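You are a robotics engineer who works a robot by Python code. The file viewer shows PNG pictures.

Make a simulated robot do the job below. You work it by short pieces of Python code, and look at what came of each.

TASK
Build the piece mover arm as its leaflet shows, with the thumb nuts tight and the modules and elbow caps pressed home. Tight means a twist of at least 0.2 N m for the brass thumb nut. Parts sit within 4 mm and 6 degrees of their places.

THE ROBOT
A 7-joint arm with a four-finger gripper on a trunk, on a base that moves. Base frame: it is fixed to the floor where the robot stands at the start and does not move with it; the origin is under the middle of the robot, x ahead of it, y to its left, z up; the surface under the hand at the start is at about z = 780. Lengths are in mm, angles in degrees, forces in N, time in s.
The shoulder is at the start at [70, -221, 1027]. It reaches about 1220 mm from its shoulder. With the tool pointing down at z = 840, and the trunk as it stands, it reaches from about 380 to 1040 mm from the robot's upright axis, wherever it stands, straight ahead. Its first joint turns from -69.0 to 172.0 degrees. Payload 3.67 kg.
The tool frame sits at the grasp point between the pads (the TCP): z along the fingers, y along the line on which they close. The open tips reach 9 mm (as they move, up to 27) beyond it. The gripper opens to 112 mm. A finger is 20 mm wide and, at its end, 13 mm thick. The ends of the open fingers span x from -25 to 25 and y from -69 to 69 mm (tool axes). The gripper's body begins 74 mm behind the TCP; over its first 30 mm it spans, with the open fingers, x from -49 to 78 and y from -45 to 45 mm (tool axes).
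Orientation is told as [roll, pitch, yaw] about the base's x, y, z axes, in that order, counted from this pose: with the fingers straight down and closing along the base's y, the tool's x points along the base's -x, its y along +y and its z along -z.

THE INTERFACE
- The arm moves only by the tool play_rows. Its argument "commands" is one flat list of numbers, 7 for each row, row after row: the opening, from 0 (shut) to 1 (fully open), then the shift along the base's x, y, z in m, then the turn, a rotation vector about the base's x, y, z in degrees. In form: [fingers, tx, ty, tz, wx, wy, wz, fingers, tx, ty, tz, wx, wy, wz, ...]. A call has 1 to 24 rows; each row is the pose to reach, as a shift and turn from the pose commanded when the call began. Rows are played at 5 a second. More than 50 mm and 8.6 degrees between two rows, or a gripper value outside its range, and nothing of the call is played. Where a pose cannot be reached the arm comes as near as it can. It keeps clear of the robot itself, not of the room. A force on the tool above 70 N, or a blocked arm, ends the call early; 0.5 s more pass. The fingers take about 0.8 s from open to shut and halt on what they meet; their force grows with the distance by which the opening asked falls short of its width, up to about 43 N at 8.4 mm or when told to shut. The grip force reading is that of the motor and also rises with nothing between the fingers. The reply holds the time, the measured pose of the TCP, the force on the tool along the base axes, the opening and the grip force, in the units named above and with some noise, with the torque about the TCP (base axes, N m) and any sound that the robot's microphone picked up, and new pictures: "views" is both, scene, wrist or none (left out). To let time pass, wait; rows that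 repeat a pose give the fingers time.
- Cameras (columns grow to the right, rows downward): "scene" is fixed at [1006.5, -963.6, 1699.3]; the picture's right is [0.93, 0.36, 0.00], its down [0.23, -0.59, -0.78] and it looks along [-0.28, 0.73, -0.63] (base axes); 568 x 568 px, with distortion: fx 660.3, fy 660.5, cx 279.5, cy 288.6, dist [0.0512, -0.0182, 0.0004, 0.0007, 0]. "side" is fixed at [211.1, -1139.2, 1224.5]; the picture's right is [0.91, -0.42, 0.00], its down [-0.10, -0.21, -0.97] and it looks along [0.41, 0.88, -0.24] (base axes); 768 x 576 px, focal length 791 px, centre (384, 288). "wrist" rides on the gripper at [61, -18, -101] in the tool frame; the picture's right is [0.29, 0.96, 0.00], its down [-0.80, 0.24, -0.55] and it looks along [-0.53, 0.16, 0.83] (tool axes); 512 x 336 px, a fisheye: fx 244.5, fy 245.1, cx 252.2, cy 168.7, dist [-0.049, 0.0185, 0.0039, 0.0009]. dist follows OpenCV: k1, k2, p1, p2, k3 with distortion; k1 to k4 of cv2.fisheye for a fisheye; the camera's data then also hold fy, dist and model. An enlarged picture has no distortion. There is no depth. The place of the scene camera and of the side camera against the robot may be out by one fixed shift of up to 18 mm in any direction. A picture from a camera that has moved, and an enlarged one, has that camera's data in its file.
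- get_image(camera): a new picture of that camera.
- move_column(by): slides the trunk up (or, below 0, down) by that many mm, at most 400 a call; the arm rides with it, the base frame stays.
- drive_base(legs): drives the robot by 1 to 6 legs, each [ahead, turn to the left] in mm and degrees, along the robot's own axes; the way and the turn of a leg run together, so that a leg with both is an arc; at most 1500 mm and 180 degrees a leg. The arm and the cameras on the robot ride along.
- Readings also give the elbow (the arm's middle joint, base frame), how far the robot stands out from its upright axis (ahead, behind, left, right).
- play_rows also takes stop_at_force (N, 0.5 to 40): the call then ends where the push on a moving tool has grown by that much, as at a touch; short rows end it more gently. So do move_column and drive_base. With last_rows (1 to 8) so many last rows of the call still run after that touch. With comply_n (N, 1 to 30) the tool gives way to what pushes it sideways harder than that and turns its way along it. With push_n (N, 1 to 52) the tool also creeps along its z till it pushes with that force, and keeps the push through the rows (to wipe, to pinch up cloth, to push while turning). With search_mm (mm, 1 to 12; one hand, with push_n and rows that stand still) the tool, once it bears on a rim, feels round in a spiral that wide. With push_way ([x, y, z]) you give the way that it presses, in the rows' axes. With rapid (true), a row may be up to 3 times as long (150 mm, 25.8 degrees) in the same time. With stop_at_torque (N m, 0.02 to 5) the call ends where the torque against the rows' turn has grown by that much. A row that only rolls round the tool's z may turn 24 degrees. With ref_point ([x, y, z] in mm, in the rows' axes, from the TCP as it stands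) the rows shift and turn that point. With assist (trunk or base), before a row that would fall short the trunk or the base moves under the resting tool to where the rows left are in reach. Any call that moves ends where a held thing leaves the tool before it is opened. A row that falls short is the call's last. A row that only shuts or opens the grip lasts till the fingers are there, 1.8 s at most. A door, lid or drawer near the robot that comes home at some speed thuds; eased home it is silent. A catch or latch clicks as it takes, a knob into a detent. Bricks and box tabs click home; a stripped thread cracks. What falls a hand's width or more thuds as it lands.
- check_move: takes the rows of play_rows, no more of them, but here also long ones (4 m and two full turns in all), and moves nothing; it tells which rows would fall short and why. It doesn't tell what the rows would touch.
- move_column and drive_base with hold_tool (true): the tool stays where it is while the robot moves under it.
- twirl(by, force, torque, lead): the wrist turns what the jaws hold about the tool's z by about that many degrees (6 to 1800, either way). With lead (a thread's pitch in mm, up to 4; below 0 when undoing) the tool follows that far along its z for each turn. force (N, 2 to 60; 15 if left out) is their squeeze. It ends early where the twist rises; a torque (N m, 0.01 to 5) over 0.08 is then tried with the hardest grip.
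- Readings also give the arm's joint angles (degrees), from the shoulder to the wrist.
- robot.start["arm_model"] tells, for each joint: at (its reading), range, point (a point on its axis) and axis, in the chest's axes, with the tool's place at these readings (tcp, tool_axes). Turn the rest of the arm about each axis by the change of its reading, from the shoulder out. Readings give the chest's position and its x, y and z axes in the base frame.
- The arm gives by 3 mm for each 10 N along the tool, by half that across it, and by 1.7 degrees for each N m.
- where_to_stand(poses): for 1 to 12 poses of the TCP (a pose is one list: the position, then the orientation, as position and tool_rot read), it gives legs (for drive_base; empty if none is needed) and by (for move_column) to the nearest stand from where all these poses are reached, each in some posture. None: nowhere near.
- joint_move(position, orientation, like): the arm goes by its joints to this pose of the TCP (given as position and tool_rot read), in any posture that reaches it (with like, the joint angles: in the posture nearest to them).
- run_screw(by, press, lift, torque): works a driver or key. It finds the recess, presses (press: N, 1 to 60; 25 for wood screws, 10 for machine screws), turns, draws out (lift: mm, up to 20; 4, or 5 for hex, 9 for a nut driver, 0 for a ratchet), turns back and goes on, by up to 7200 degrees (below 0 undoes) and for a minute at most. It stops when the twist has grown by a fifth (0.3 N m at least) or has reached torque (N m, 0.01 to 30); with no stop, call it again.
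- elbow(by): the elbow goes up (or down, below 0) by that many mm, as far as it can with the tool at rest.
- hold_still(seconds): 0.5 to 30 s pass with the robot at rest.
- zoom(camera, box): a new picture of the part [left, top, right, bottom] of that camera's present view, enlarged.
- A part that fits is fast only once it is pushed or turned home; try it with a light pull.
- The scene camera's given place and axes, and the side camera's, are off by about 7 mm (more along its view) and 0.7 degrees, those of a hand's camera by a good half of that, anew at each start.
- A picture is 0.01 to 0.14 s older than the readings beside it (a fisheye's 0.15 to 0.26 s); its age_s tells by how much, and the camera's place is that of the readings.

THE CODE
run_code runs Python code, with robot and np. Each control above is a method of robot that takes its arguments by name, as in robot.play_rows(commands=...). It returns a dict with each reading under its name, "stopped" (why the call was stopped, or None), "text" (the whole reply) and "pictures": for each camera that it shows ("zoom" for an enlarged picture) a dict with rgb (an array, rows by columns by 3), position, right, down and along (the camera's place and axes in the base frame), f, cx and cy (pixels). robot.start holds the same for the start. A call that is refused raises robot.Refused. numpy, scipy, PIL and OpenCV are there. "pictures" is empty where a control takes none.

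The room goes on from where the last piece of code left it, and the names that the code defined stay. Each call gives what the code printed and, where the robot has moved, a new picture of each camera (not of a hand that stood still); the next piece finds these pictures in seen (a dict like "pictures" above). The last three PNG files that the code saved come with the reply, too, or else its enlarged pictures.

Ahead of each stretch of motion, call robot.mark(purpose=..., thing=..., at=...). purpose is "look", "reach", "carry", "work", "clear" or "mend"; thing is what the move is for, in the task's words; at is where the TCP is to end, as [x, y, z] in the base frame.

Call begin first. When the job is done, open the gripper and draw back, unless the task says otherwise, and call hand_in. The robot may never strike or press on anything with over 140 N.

Request:
begin()

```text
The code runs in /workdir/runs/start0.
t: 0.0
position: [510.9, 235.2, 1098.4]
tool_rot: [0.0, 0.0, 0.0]
contact_force: [0.3, -0.2, 0.2]
wrist_torque: [-0.05, -0.02, 0.01]
opening: 112.2
gripper_force: 0.1
joint angles: [123.3, 6.7, 90.4, 100.1, 123.3, 88.4, -86.9]
elbow: [504.3, -244.9, 1311.1]
trunk travel left (down, up): [-475.0, 365.0]
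robot x, y, heading: [1.2, -3.2, -0.0]
stands out: [601.0, 280.0, 314.0, 312.0]
chest position: [0.5, 0.5, 1026.9]
chest axes: [[1.0, 0.0, -0.0002], [0.0, 1.0, 0.0001], [0.0002, -0.0001, 1.0]]
at 0 s; pictures: scene, wrist, side
```

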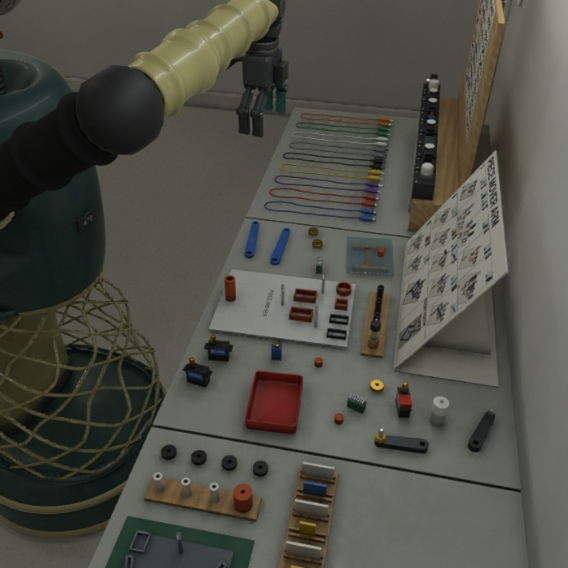

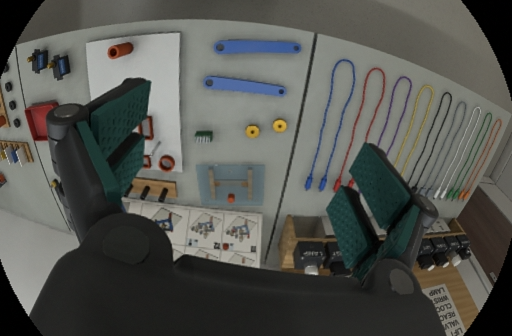

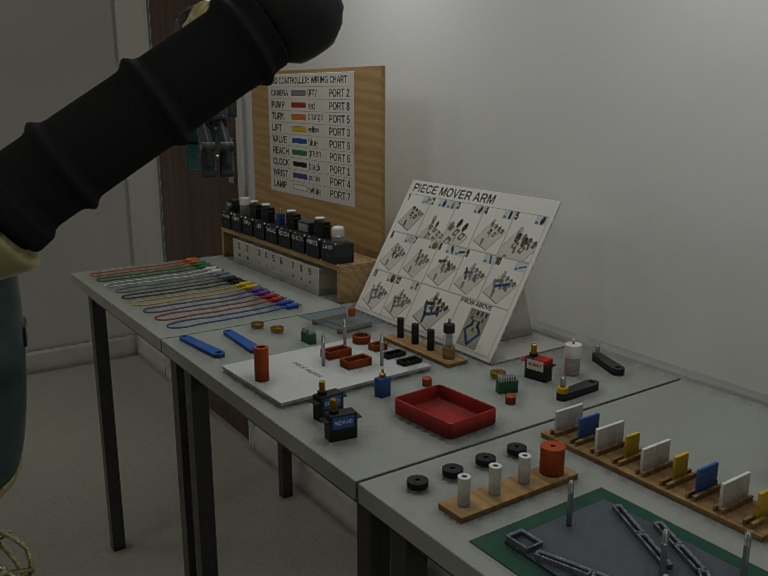

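```python
import numpy as np, cv2
from PIL import Image
print(robot.start.keys())
for k,v in robot.start['pictures'].items():
    print(k,{a:(b if a!='rgb' else b.shape) for a,b in v.items()})
print(robot.start['arm_model'])
z=robot.zoom(camera='side',box=[350,170,570,370])
print(z.keys(), z['pictures'].keys(), {a:(b if a!='rgb' else b.shape) for a,b in z['pictures']['zoom'].items()})
print(z['text'])
```

```text
dict_keys(['stopped', 'text', 't', 'position', 'tool_rot', 'contact_force', 'wrist_torque', 'opening', 'gripper_force', 'joint angles', 'elbow', 'trunk travel left (down, up)', 'robot x, y, heading', 'stands out', 'chest position', 'chest axes', 'pictures', 'arm_model'])
scene {'position': array([1006.5, -963.6, 1699.3]), 'right': array([0.9318, 0.3631, 0.    ]), 'down': array([ 0.228 , -0.5852, -0.7782]), 'along': array([-0.2825,  0.7251, -0.628 ]), 'f': 660.3, 'cx': 279.5, 'cy': 288.6, 'fy': 660.5, 'dist': array([ 0.0512, -0.0182,  0.0004,  0.0007,  0.    ]), 'model': 'radial', 'age_s': 0.015, 'rgb': (568, 568, 3)}
wrist {'position': array([ 447.2,  216.3, 1200.1]), 'right': array([-2.876e-01,  9.577e-01, -1.000e-04]), 'down': array([0.7967, 0.2393, 0.555 ]), 'along': array([ 0.5316,  0.1596, -0.8318]), 'f': 244.5, 'cx': 252.2, 'cy': 168.7, 'fy': 245.1, 'dist': array([-0.049 ,  0.0185,  0.0039,  0.0009]), 'model': 'fisheye', 'age_s': 0.209, 'rgb': (336, 512, 3)}
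side {'position': array([  211.1, -1139.2,  1224.5]), 'right': array([ 0.9062, -0.4228,  0.    ]), 'down': array([-0.0996, -0.2135, -0.9718]), 'along': array([ 0.4109,  0.8807, -0.2356]), 'f': 791.3, 'cx': 384.0, 'cy': 288.0, 'age_s': 0.018, 'rgb': (576, 768, 3)}
{'at': [123.33, 6.68, 90.36, 100.14, 123.3, 88.39, -86.87], 'range': [[-66.0, 170.0], [-23.0, 147.0], [-147.0, 147.0], [2.0, 144.0], [-164.0, 164.0], [-115.0, 115.0], [-172.0, 172.0]], 'point': [[69.8, -136.0, 0.1], [69.8, -221.3, 0.1], [199.3, -239.5, 85.3], [504.7, -245.5, 286.5], [526.9, -90.0, 302.3], [509.4, 235.8, 293.2], [509.4, 235.8, 238.2]], 'axis': [[0.0, -1.0, 0.0001], [0.5497, -0.0001, -0.8354], [0.8297, -0.1163, 0.5459], [-0.5503, -0.0062, 0.835], [-0.0538, 0.9982, -0.0281], [-0.9986, -0.0538, -0.0009], [0.0009, 0.0, -1.0]], 'slides': [False, False, False, False, False, False, False], 'tcp': [509.5, 235.8, 71.7], 'tool_axes': [[-1.0, 0.0007, -0.0009], [0.0007, 1.0, 0.0], [0.0009, 0.0, -1.0]]}
dict_keys(['stopped', 'text', '2.88 times; it has an f, cx and cy of its own', 'pictures']) dict_keys(['zoom']) {'position': array([  211.1, -1139.2,  1224.5]), 'right': array([ 0.9062, -0.4228,  0.    ]), 'down': array([-0.0996, -0.2135, -0.9718]), 'along': array([ 0.4109,  0.8807, -0.2356]), 'f': 2278.9, 'cx': 165.1, 'cy': 339.8, 'age_s': 0.018, 'rgb': (576, 768, 3)}
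2.88 times; it has an f, cx and cy of its own
at 0 s; pictures: 002_zoom.png
```

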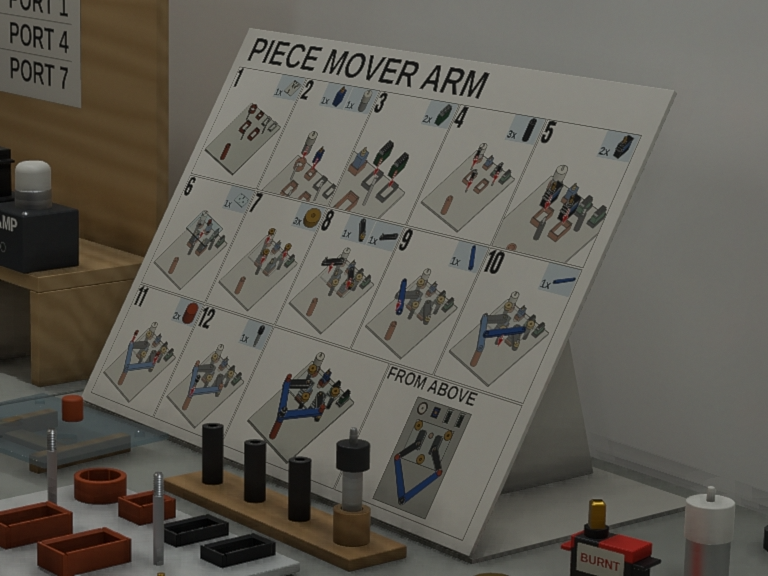

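```python
def zm(cam,box,name=None):
    z=robot.zoom(camera=cam,box=box)['pictures']['zoom']
    if name: Image.fromarray(z['rgb']).save(name)
    return z
a=zm('side',[385,180,495,262])
b=zm('side',[460,190,570,272])
c=zm('side',[365,240,475,322])
d=zm('side',[440,270,550,365])
for i,z in enumerate([a,b,c]):
    Image.fromarray(z['rgb']).resize((1536,1152),Image.LANCZOS).save(f'l{i}.png')
```

```text
at 0 s; pictures: l0.png, l1.png, l2.png
```

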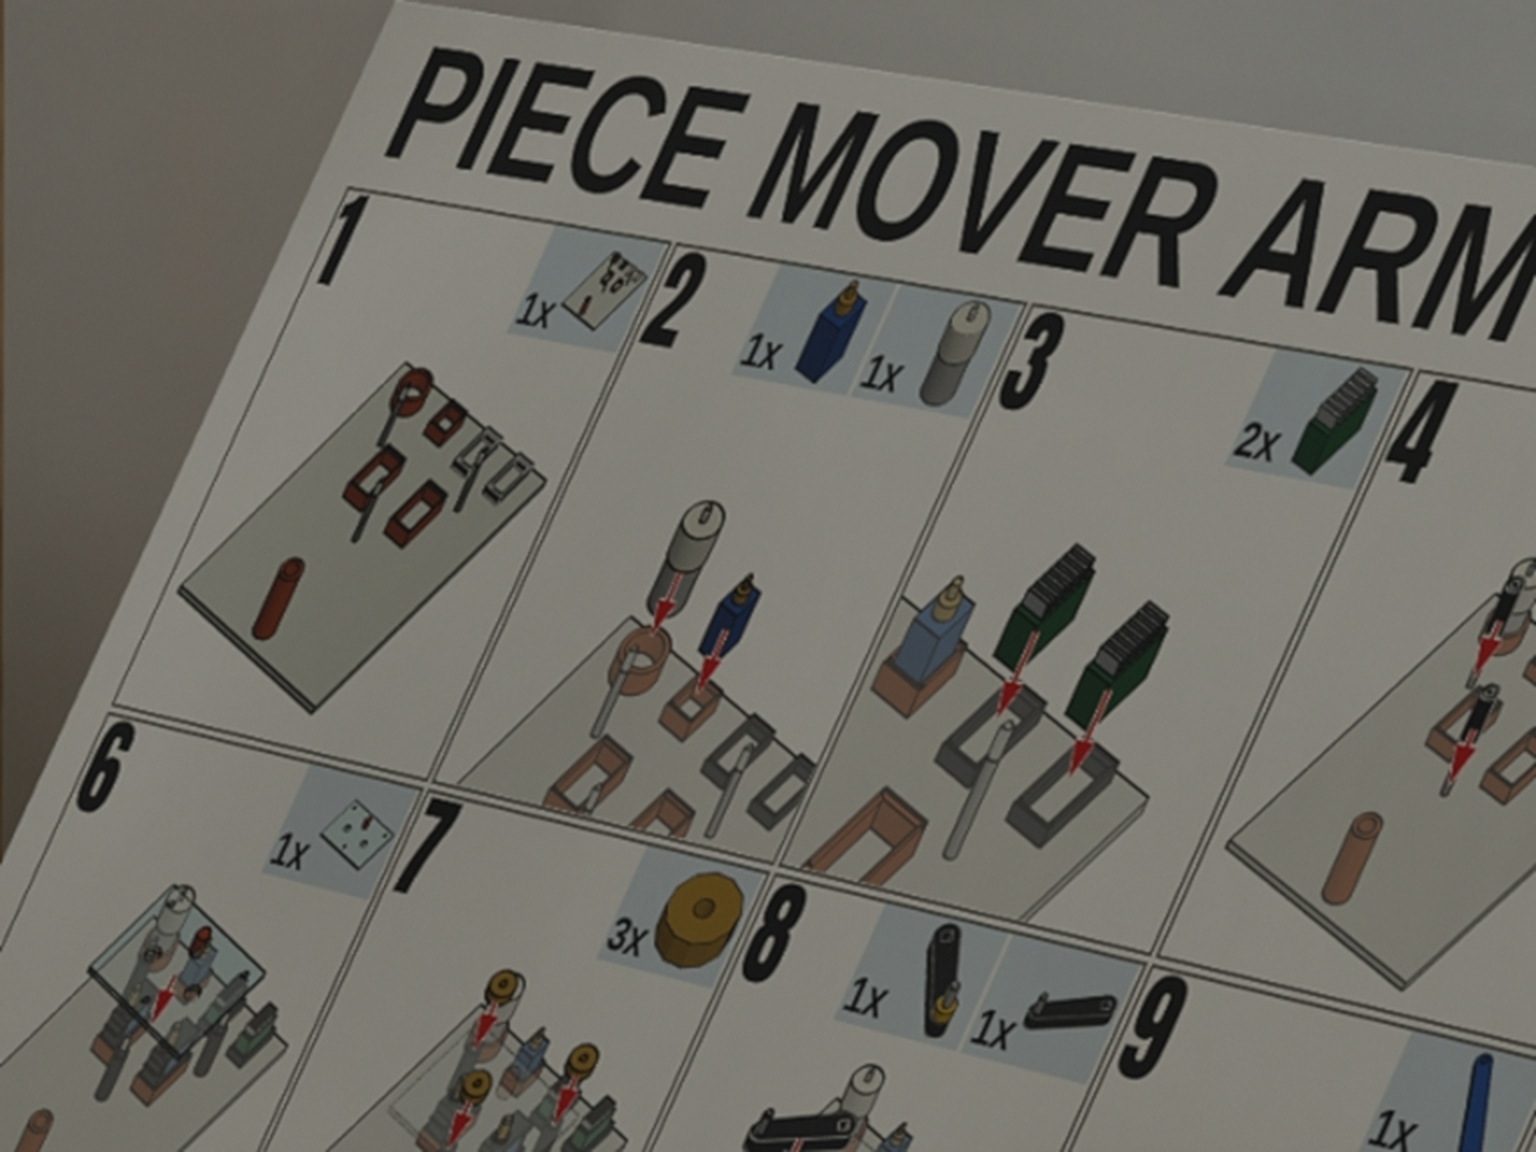

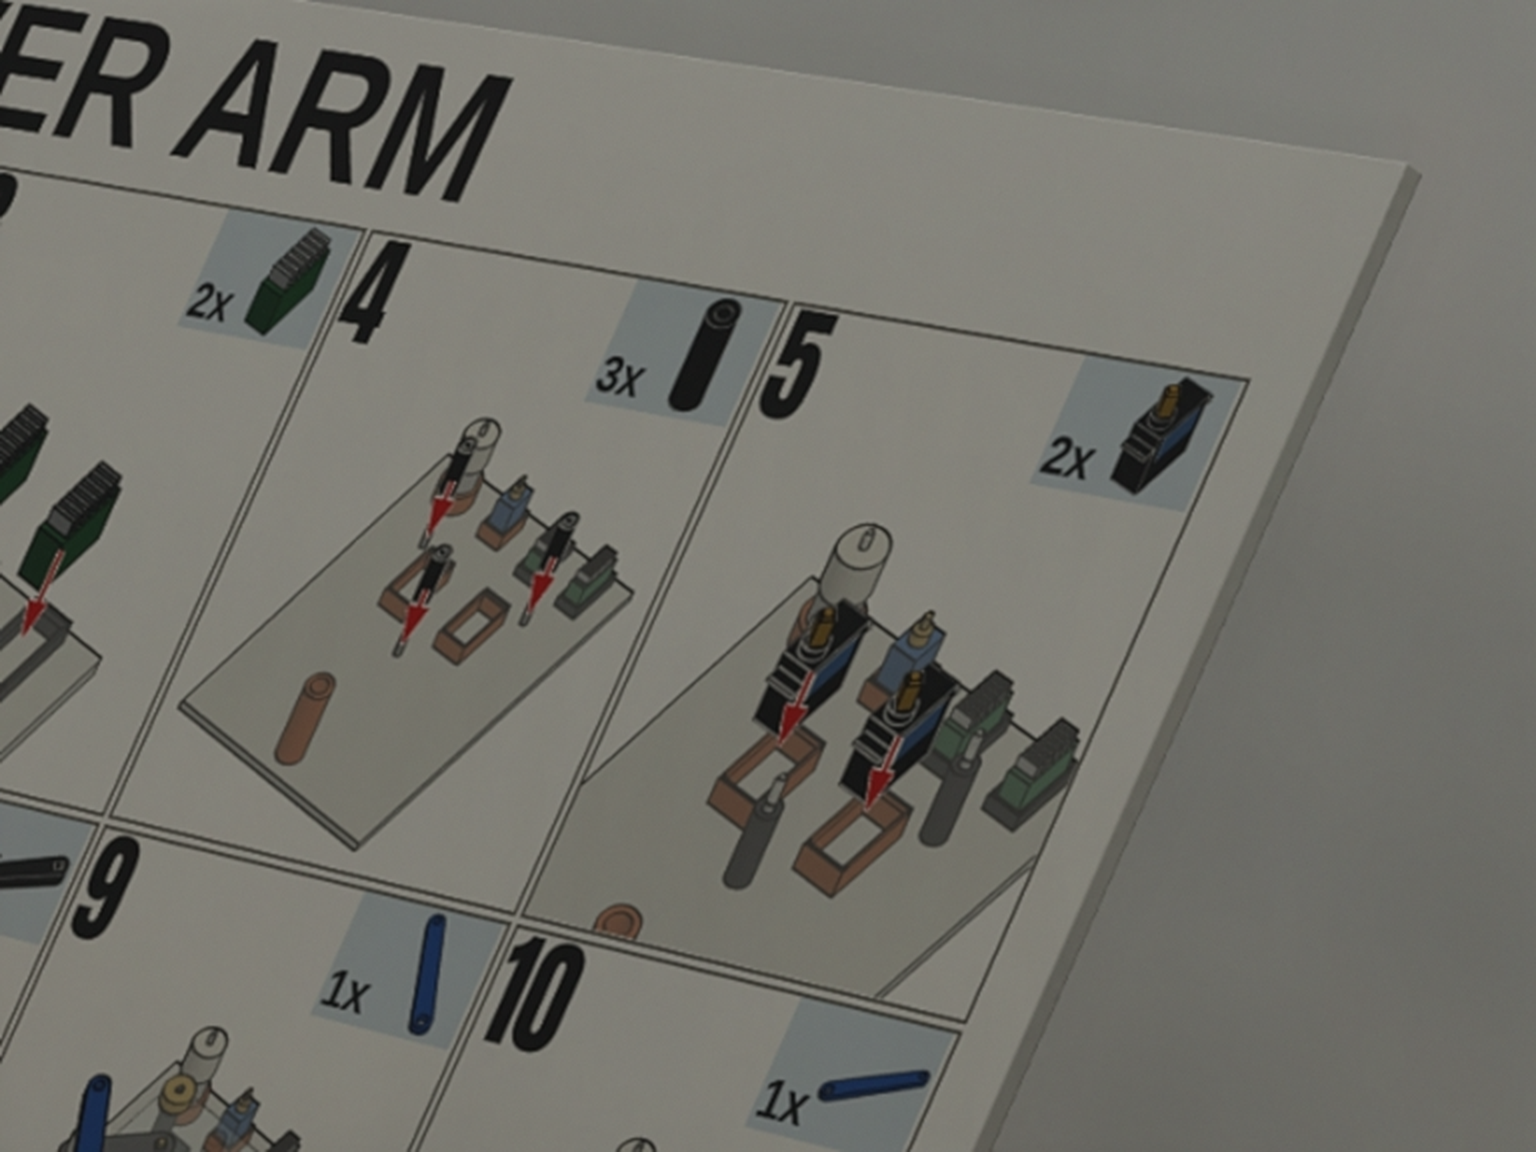

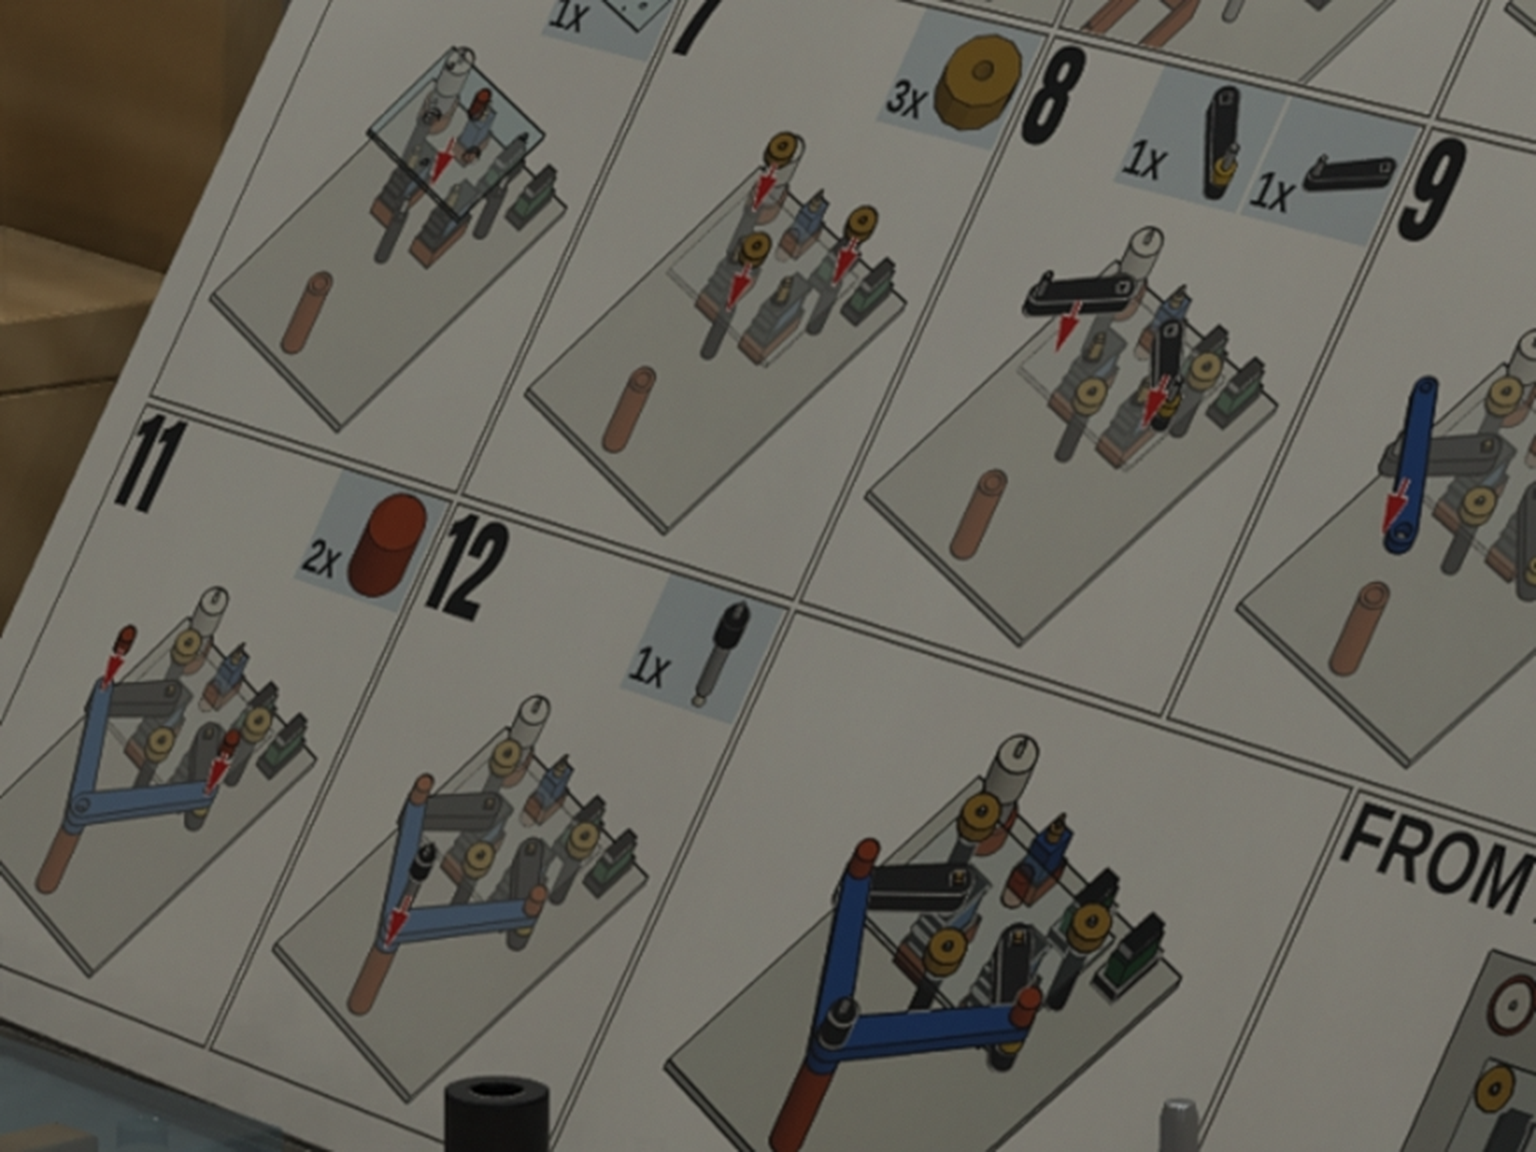

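```python
def big(z,name,s=2,g=1.0):
    im=z['rgb'].astype(np.float32)
    im=np.clip(im*g,0,255).astype(np.uint8)
    Image.fromarray(im).resize((int(im.shape[1]*s),int(im.shape[0]*s)),Image.LANCZOS).save(name)
big(d,'l3.png',2,1.5)
e=zm('side',[440,240,540,315]); big(e,'l4.png',2,1.5)
f=zm('scene',[180,210,510,470]); big(f,'l5.png',2.5,1.3)
```

```text
at 0 s; pictures: l3.png, l4.png, l5.png
```

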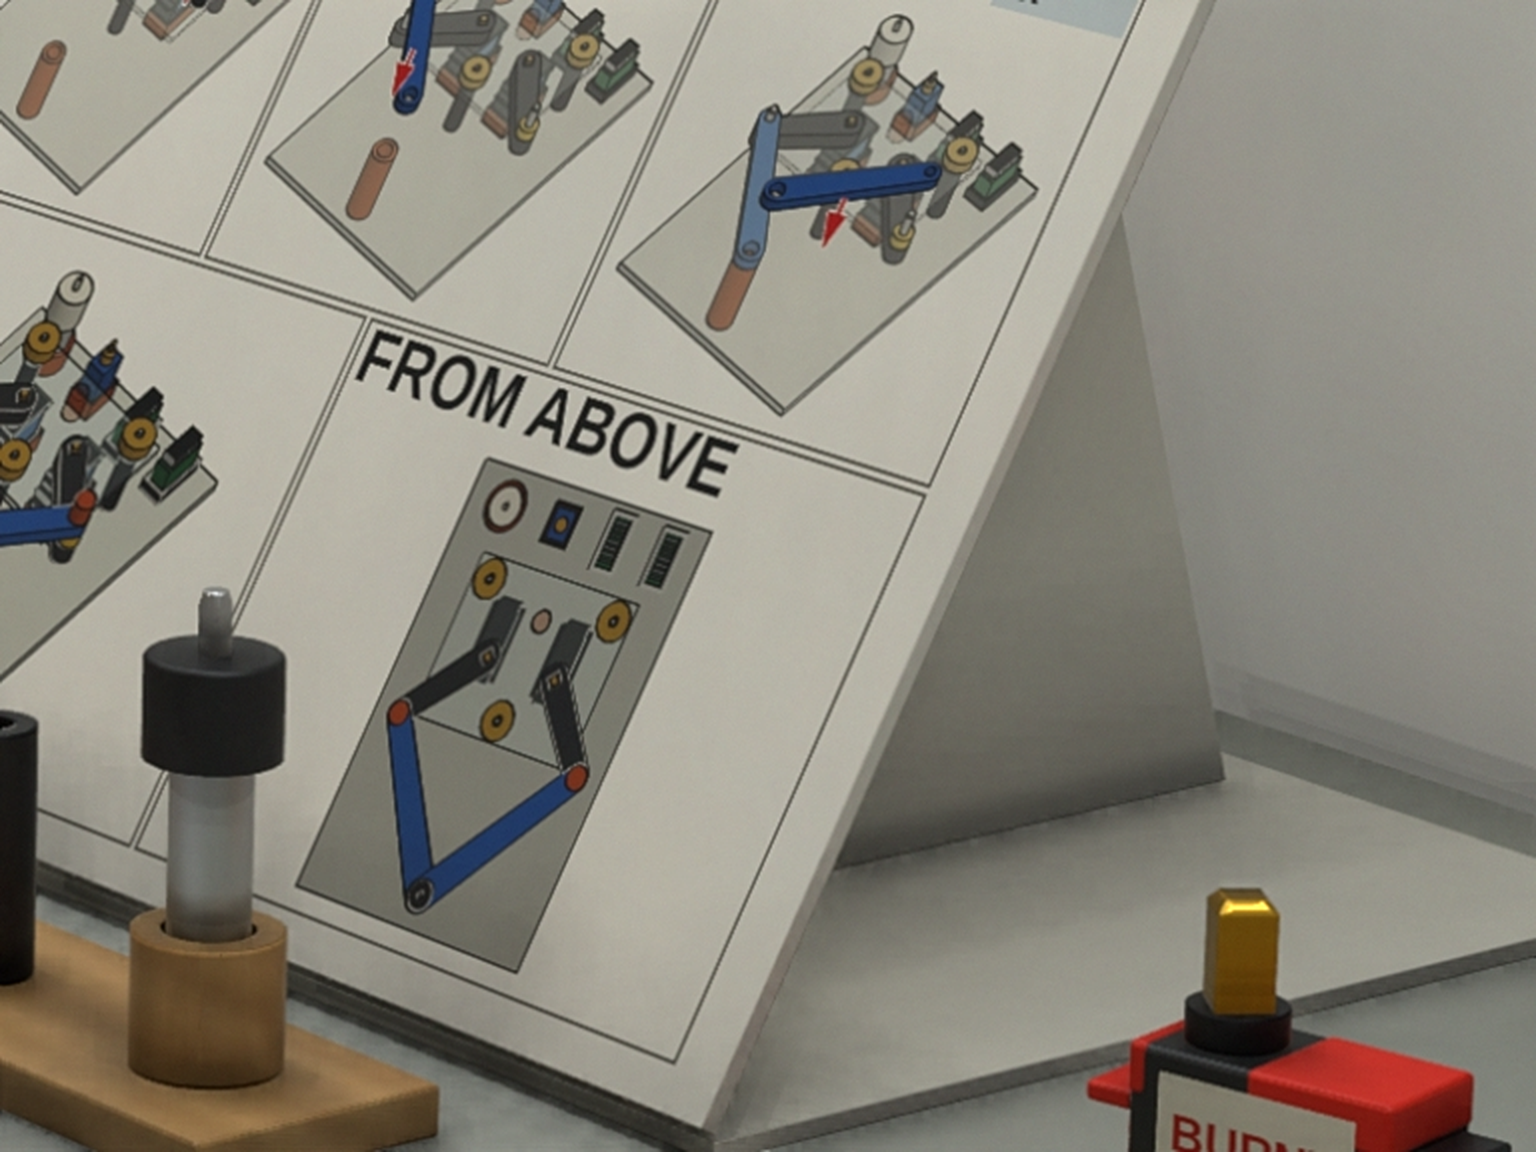

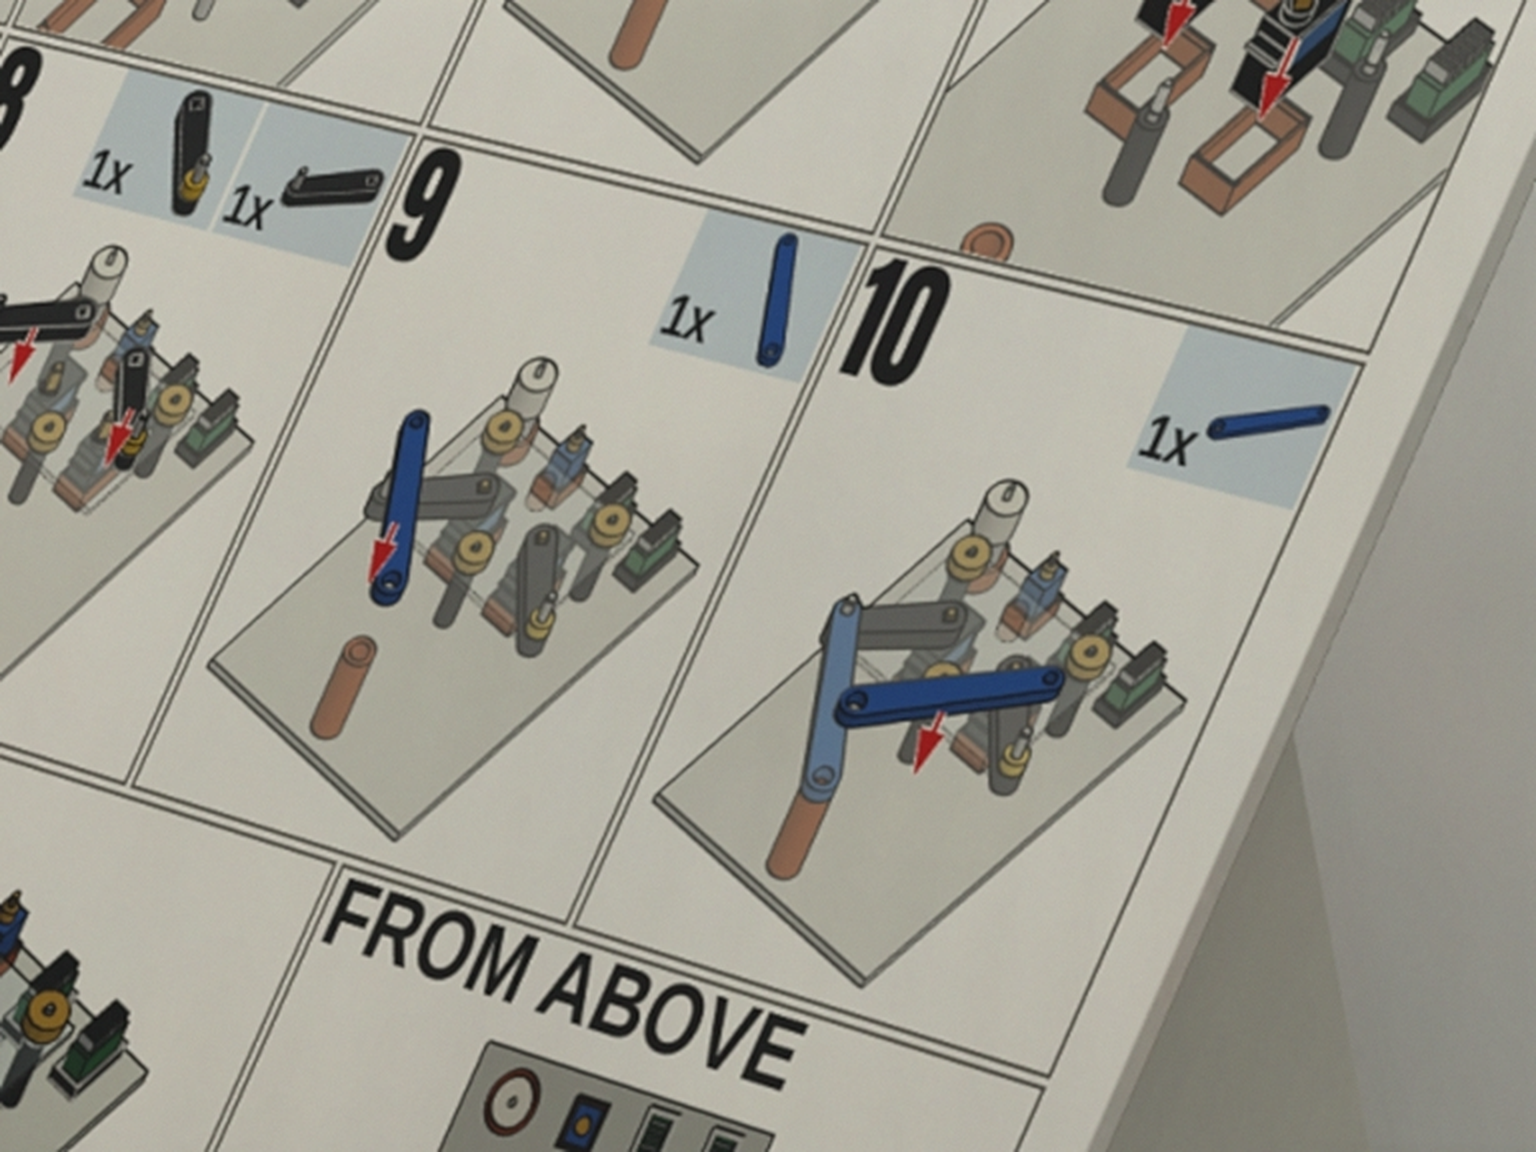

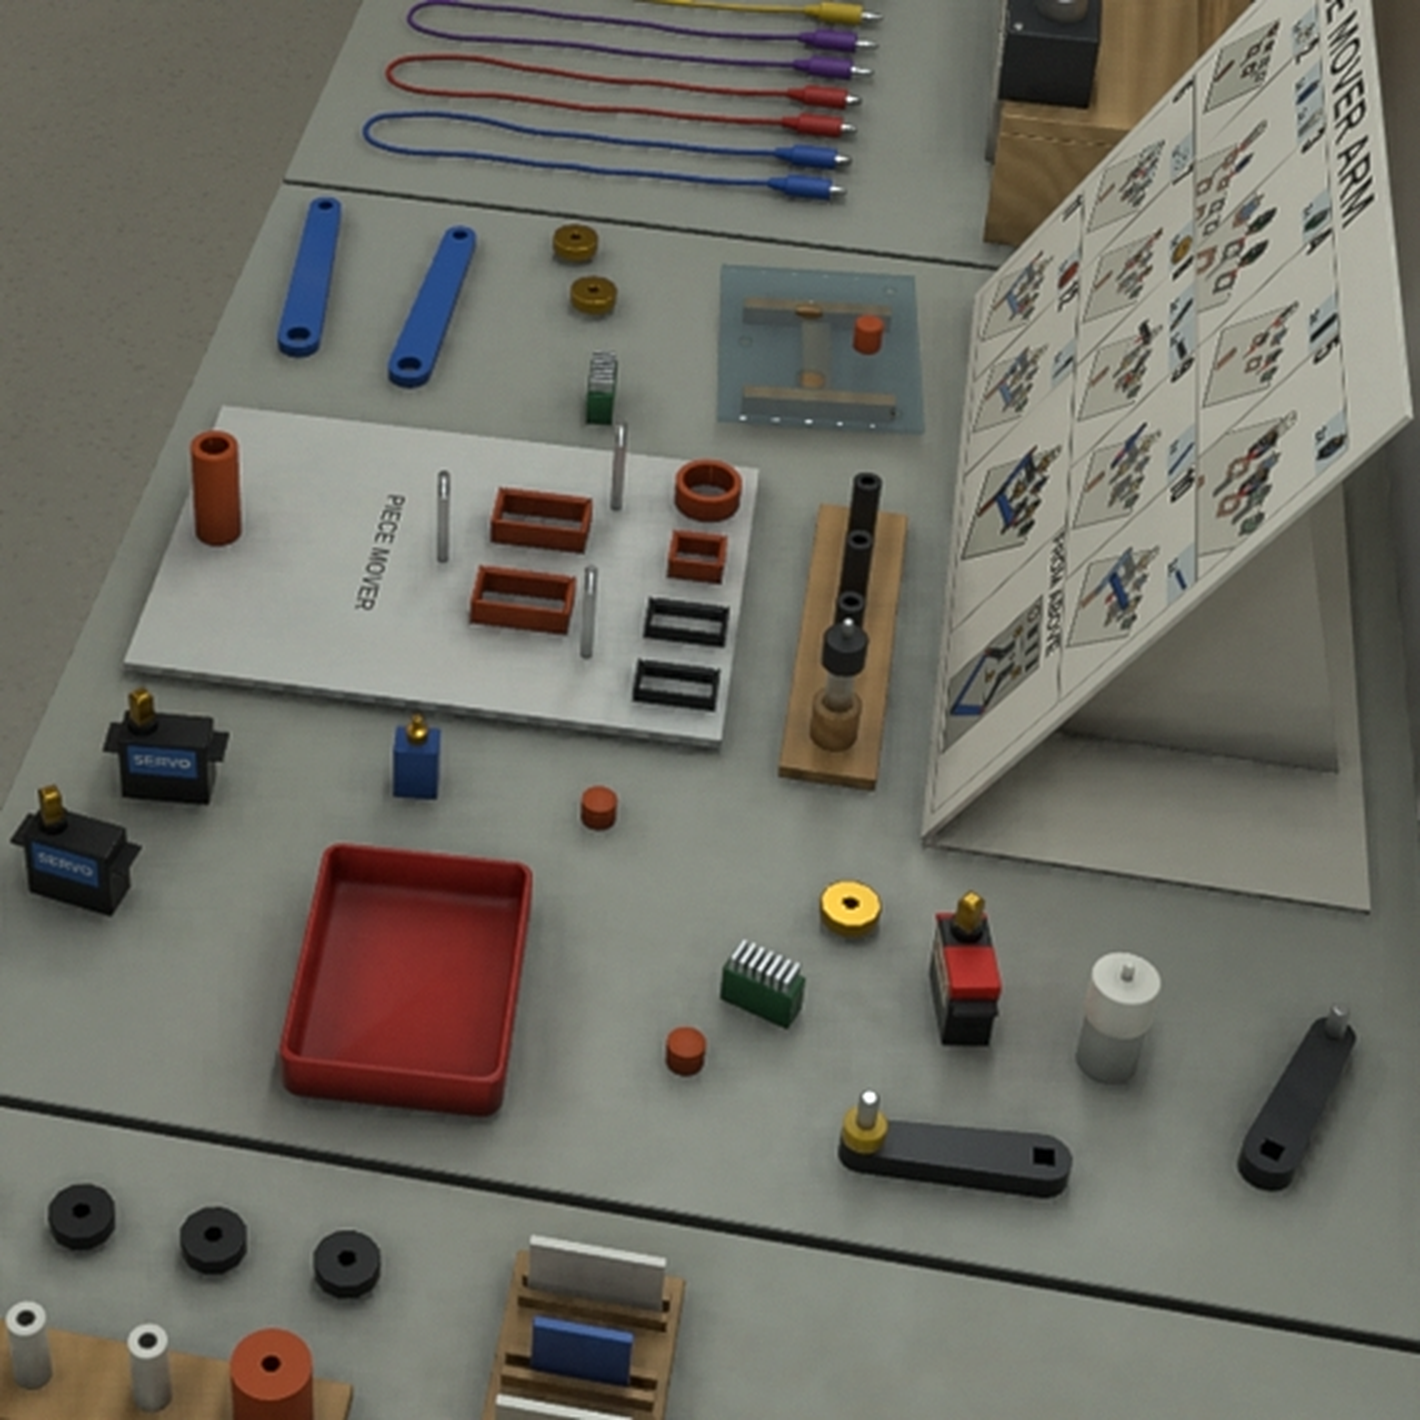

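```python
s1=zm('side',[300,310,428,406]); big(s1,'a.png',2,1.5)
s2=zm('side',[290,360,418,456]); big(s2,'b.png',2,1.5)
s3=zm('side',[485,325,635,415]); big(s3,'c.png',2,1.5)
```

```text
at 0 s; pictures: a.png, b.png, c.png
```

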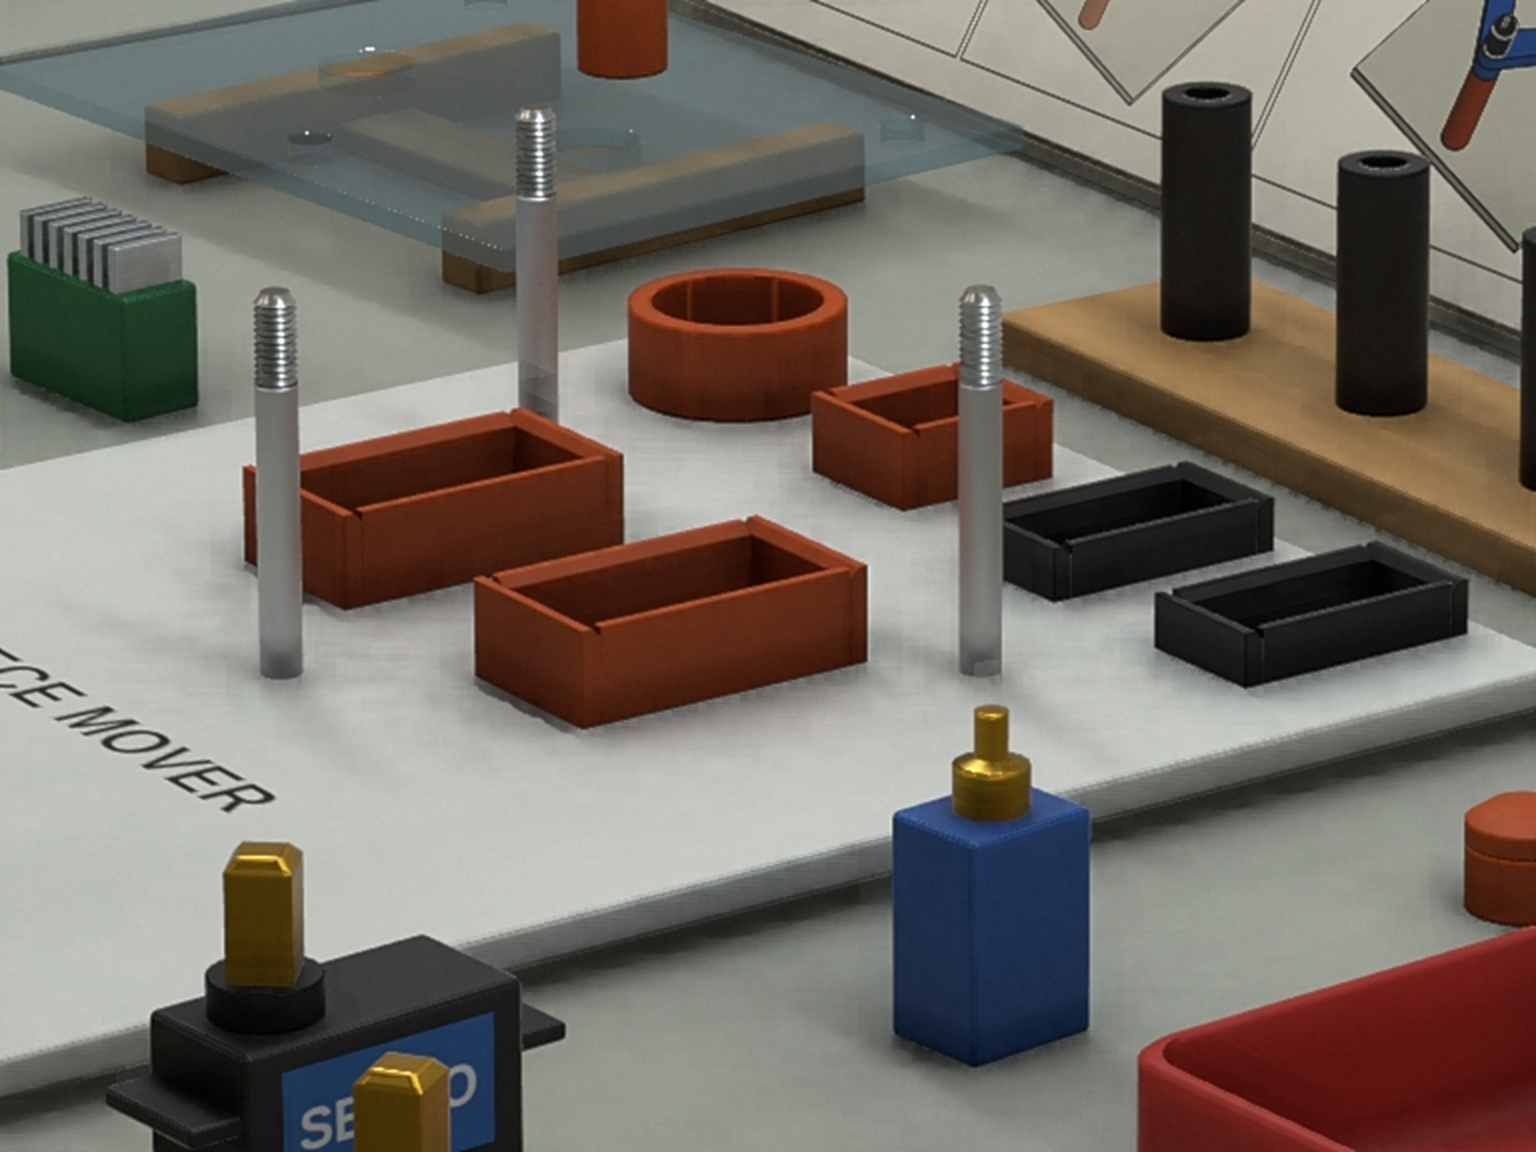

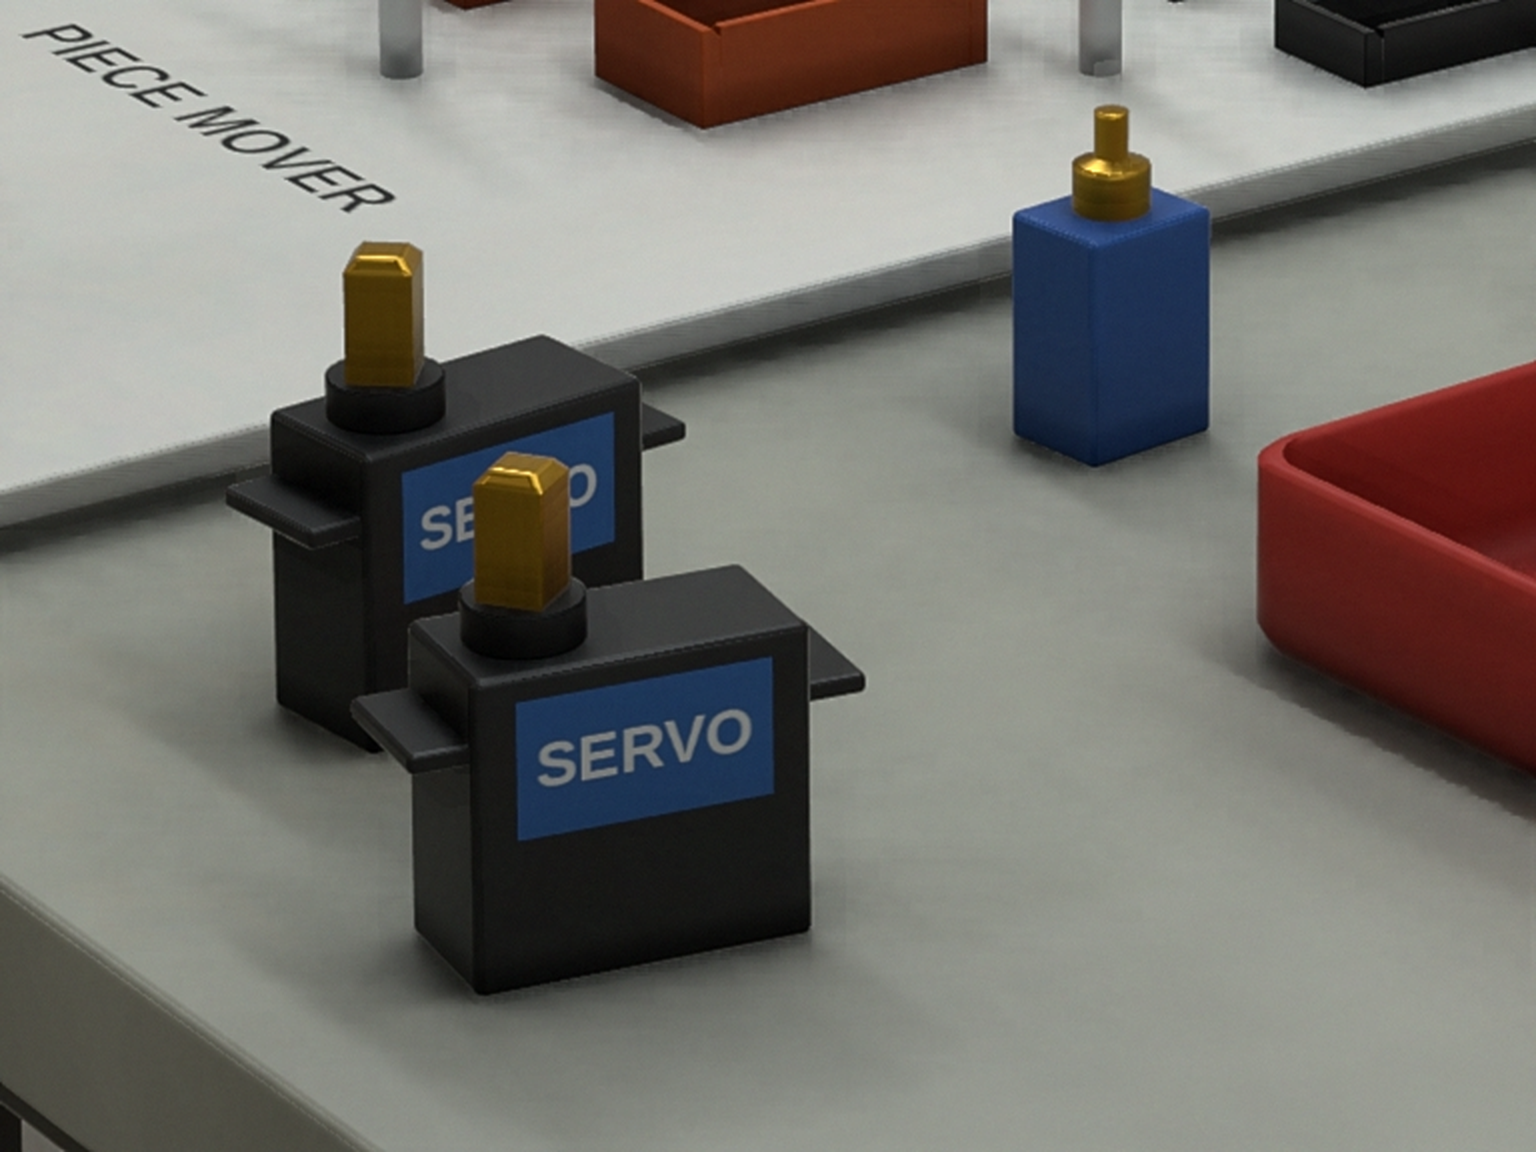

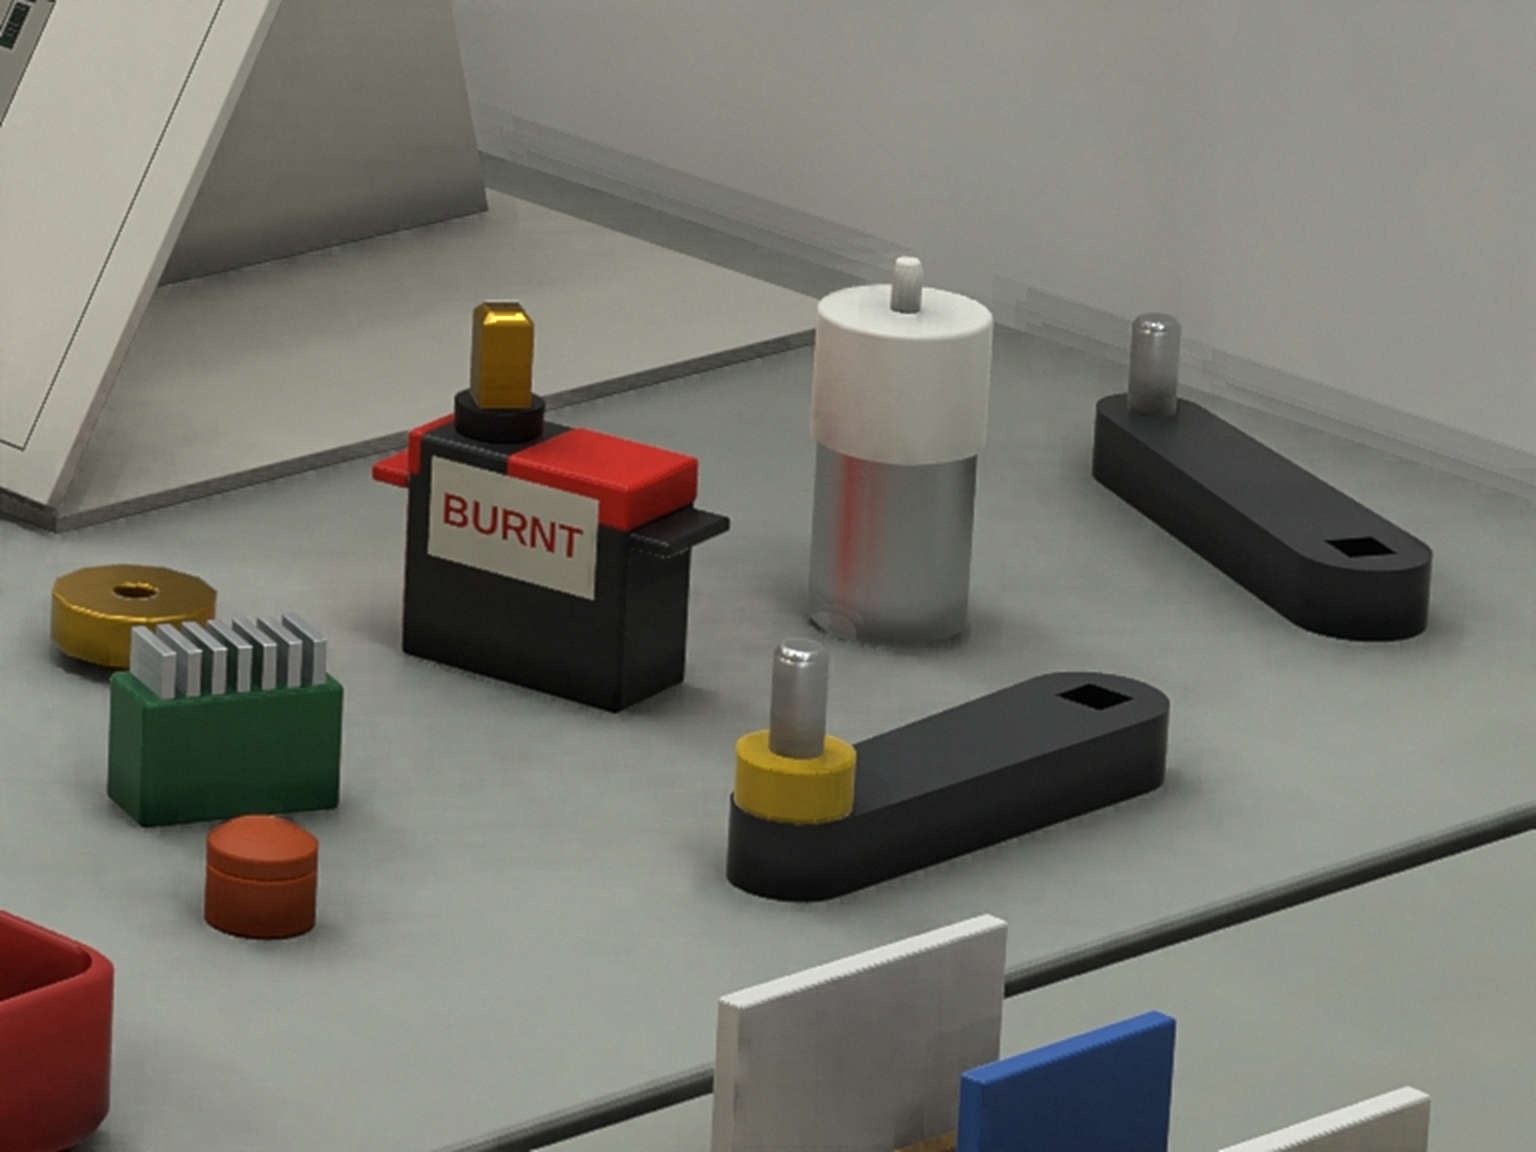

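```python
from scipy.spatial.transform import Rotation as Rot
from scipy.optimize import least_squares
from PIL import ImageDraw
Z={}  # stored zooms
def show(z,name,s=2,g=1.4,grid=50,marks=None,gamma=1.0):
    im=z['rgb'].astype(np.float32)/255
    im=np.clip((im*g)**gamma,0,1)
    im=Image.fromarray((im*255).astype(np.uint8))
    W,H=im.size
    im=im.resize((int(W*s),int(H*s)),Image.LANCZOS)
    d=ImageDraw.Draw(im)
    if marks is not None:
        for m in marks:
            x,y=(m[0]+.5)*s,(m[1]+.5)*s
            d.line([x-5,y,x+5,y],fill=(0,255,0)); d.line([x,y-5,x,y+5],fill=(0,255,0))
    im.save(name)
Z['sc_base']=zm('scene',[270,262,365,357]); show(Z['sc_base'],'a.png',2.5)
Z['sc_servo']=zm('scene',[170,315,265,410]); show(Z['sc_servo'],'b.png',2.5)
Z['w0']=zm('wrist',[80,25,300,215]); show(Z['w0'],'c.png',3,1.2)
for k in Z: print(k,{a:(b if a!='rgb' else b.shape) for a,b in Z[k].items()})
```

```text
sc_base {'position': array([1006.5, -963.6, 1699.3]), 'right': array([0.9318, 0.3631, 0.    ]), 'down': array([ 0.228 , -0.5852, -0.7782]), 'along': array([-0.2825,  0.7251, -0.628 ]), 'f': 3948.4, 'cx': 57.1, 'cy': 159.1, 'age_s': 0.015, 'rgb': (568, 568, 3)}
sc_servo {'position': array([1006.5, -963.6, 1699.3]), 'right': array([0.9318, 0.3631, 0.    ]), 'down': array([ 0.228 , -0.5852, -0.7782]), 'along': array([-0.2825,  0.7251, -0.628 ]), 'f': 3955.1, 'cx': 654.9, 'cy': -157.9, 'age_s': 0.015, 'rgb': (568, 568, 3)}
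w0 {'position': array([ 447.2,  216.3, 1200.1]), 'right': array([-2.876e-01,  9.577e-01, -1.000e-04]), 'down': array([0.7967, 0.2393, 0.555 ]), 'along': array([ 0.5316,  0.1596, -0.8318]), 'f': 399.0, 'cx': 420.1, 'cy': 383.2, 'age_s': 0.209, 'rgb': (512, 512, 3)}
at 0 s; pictures: a.png, b.png, c.png
```

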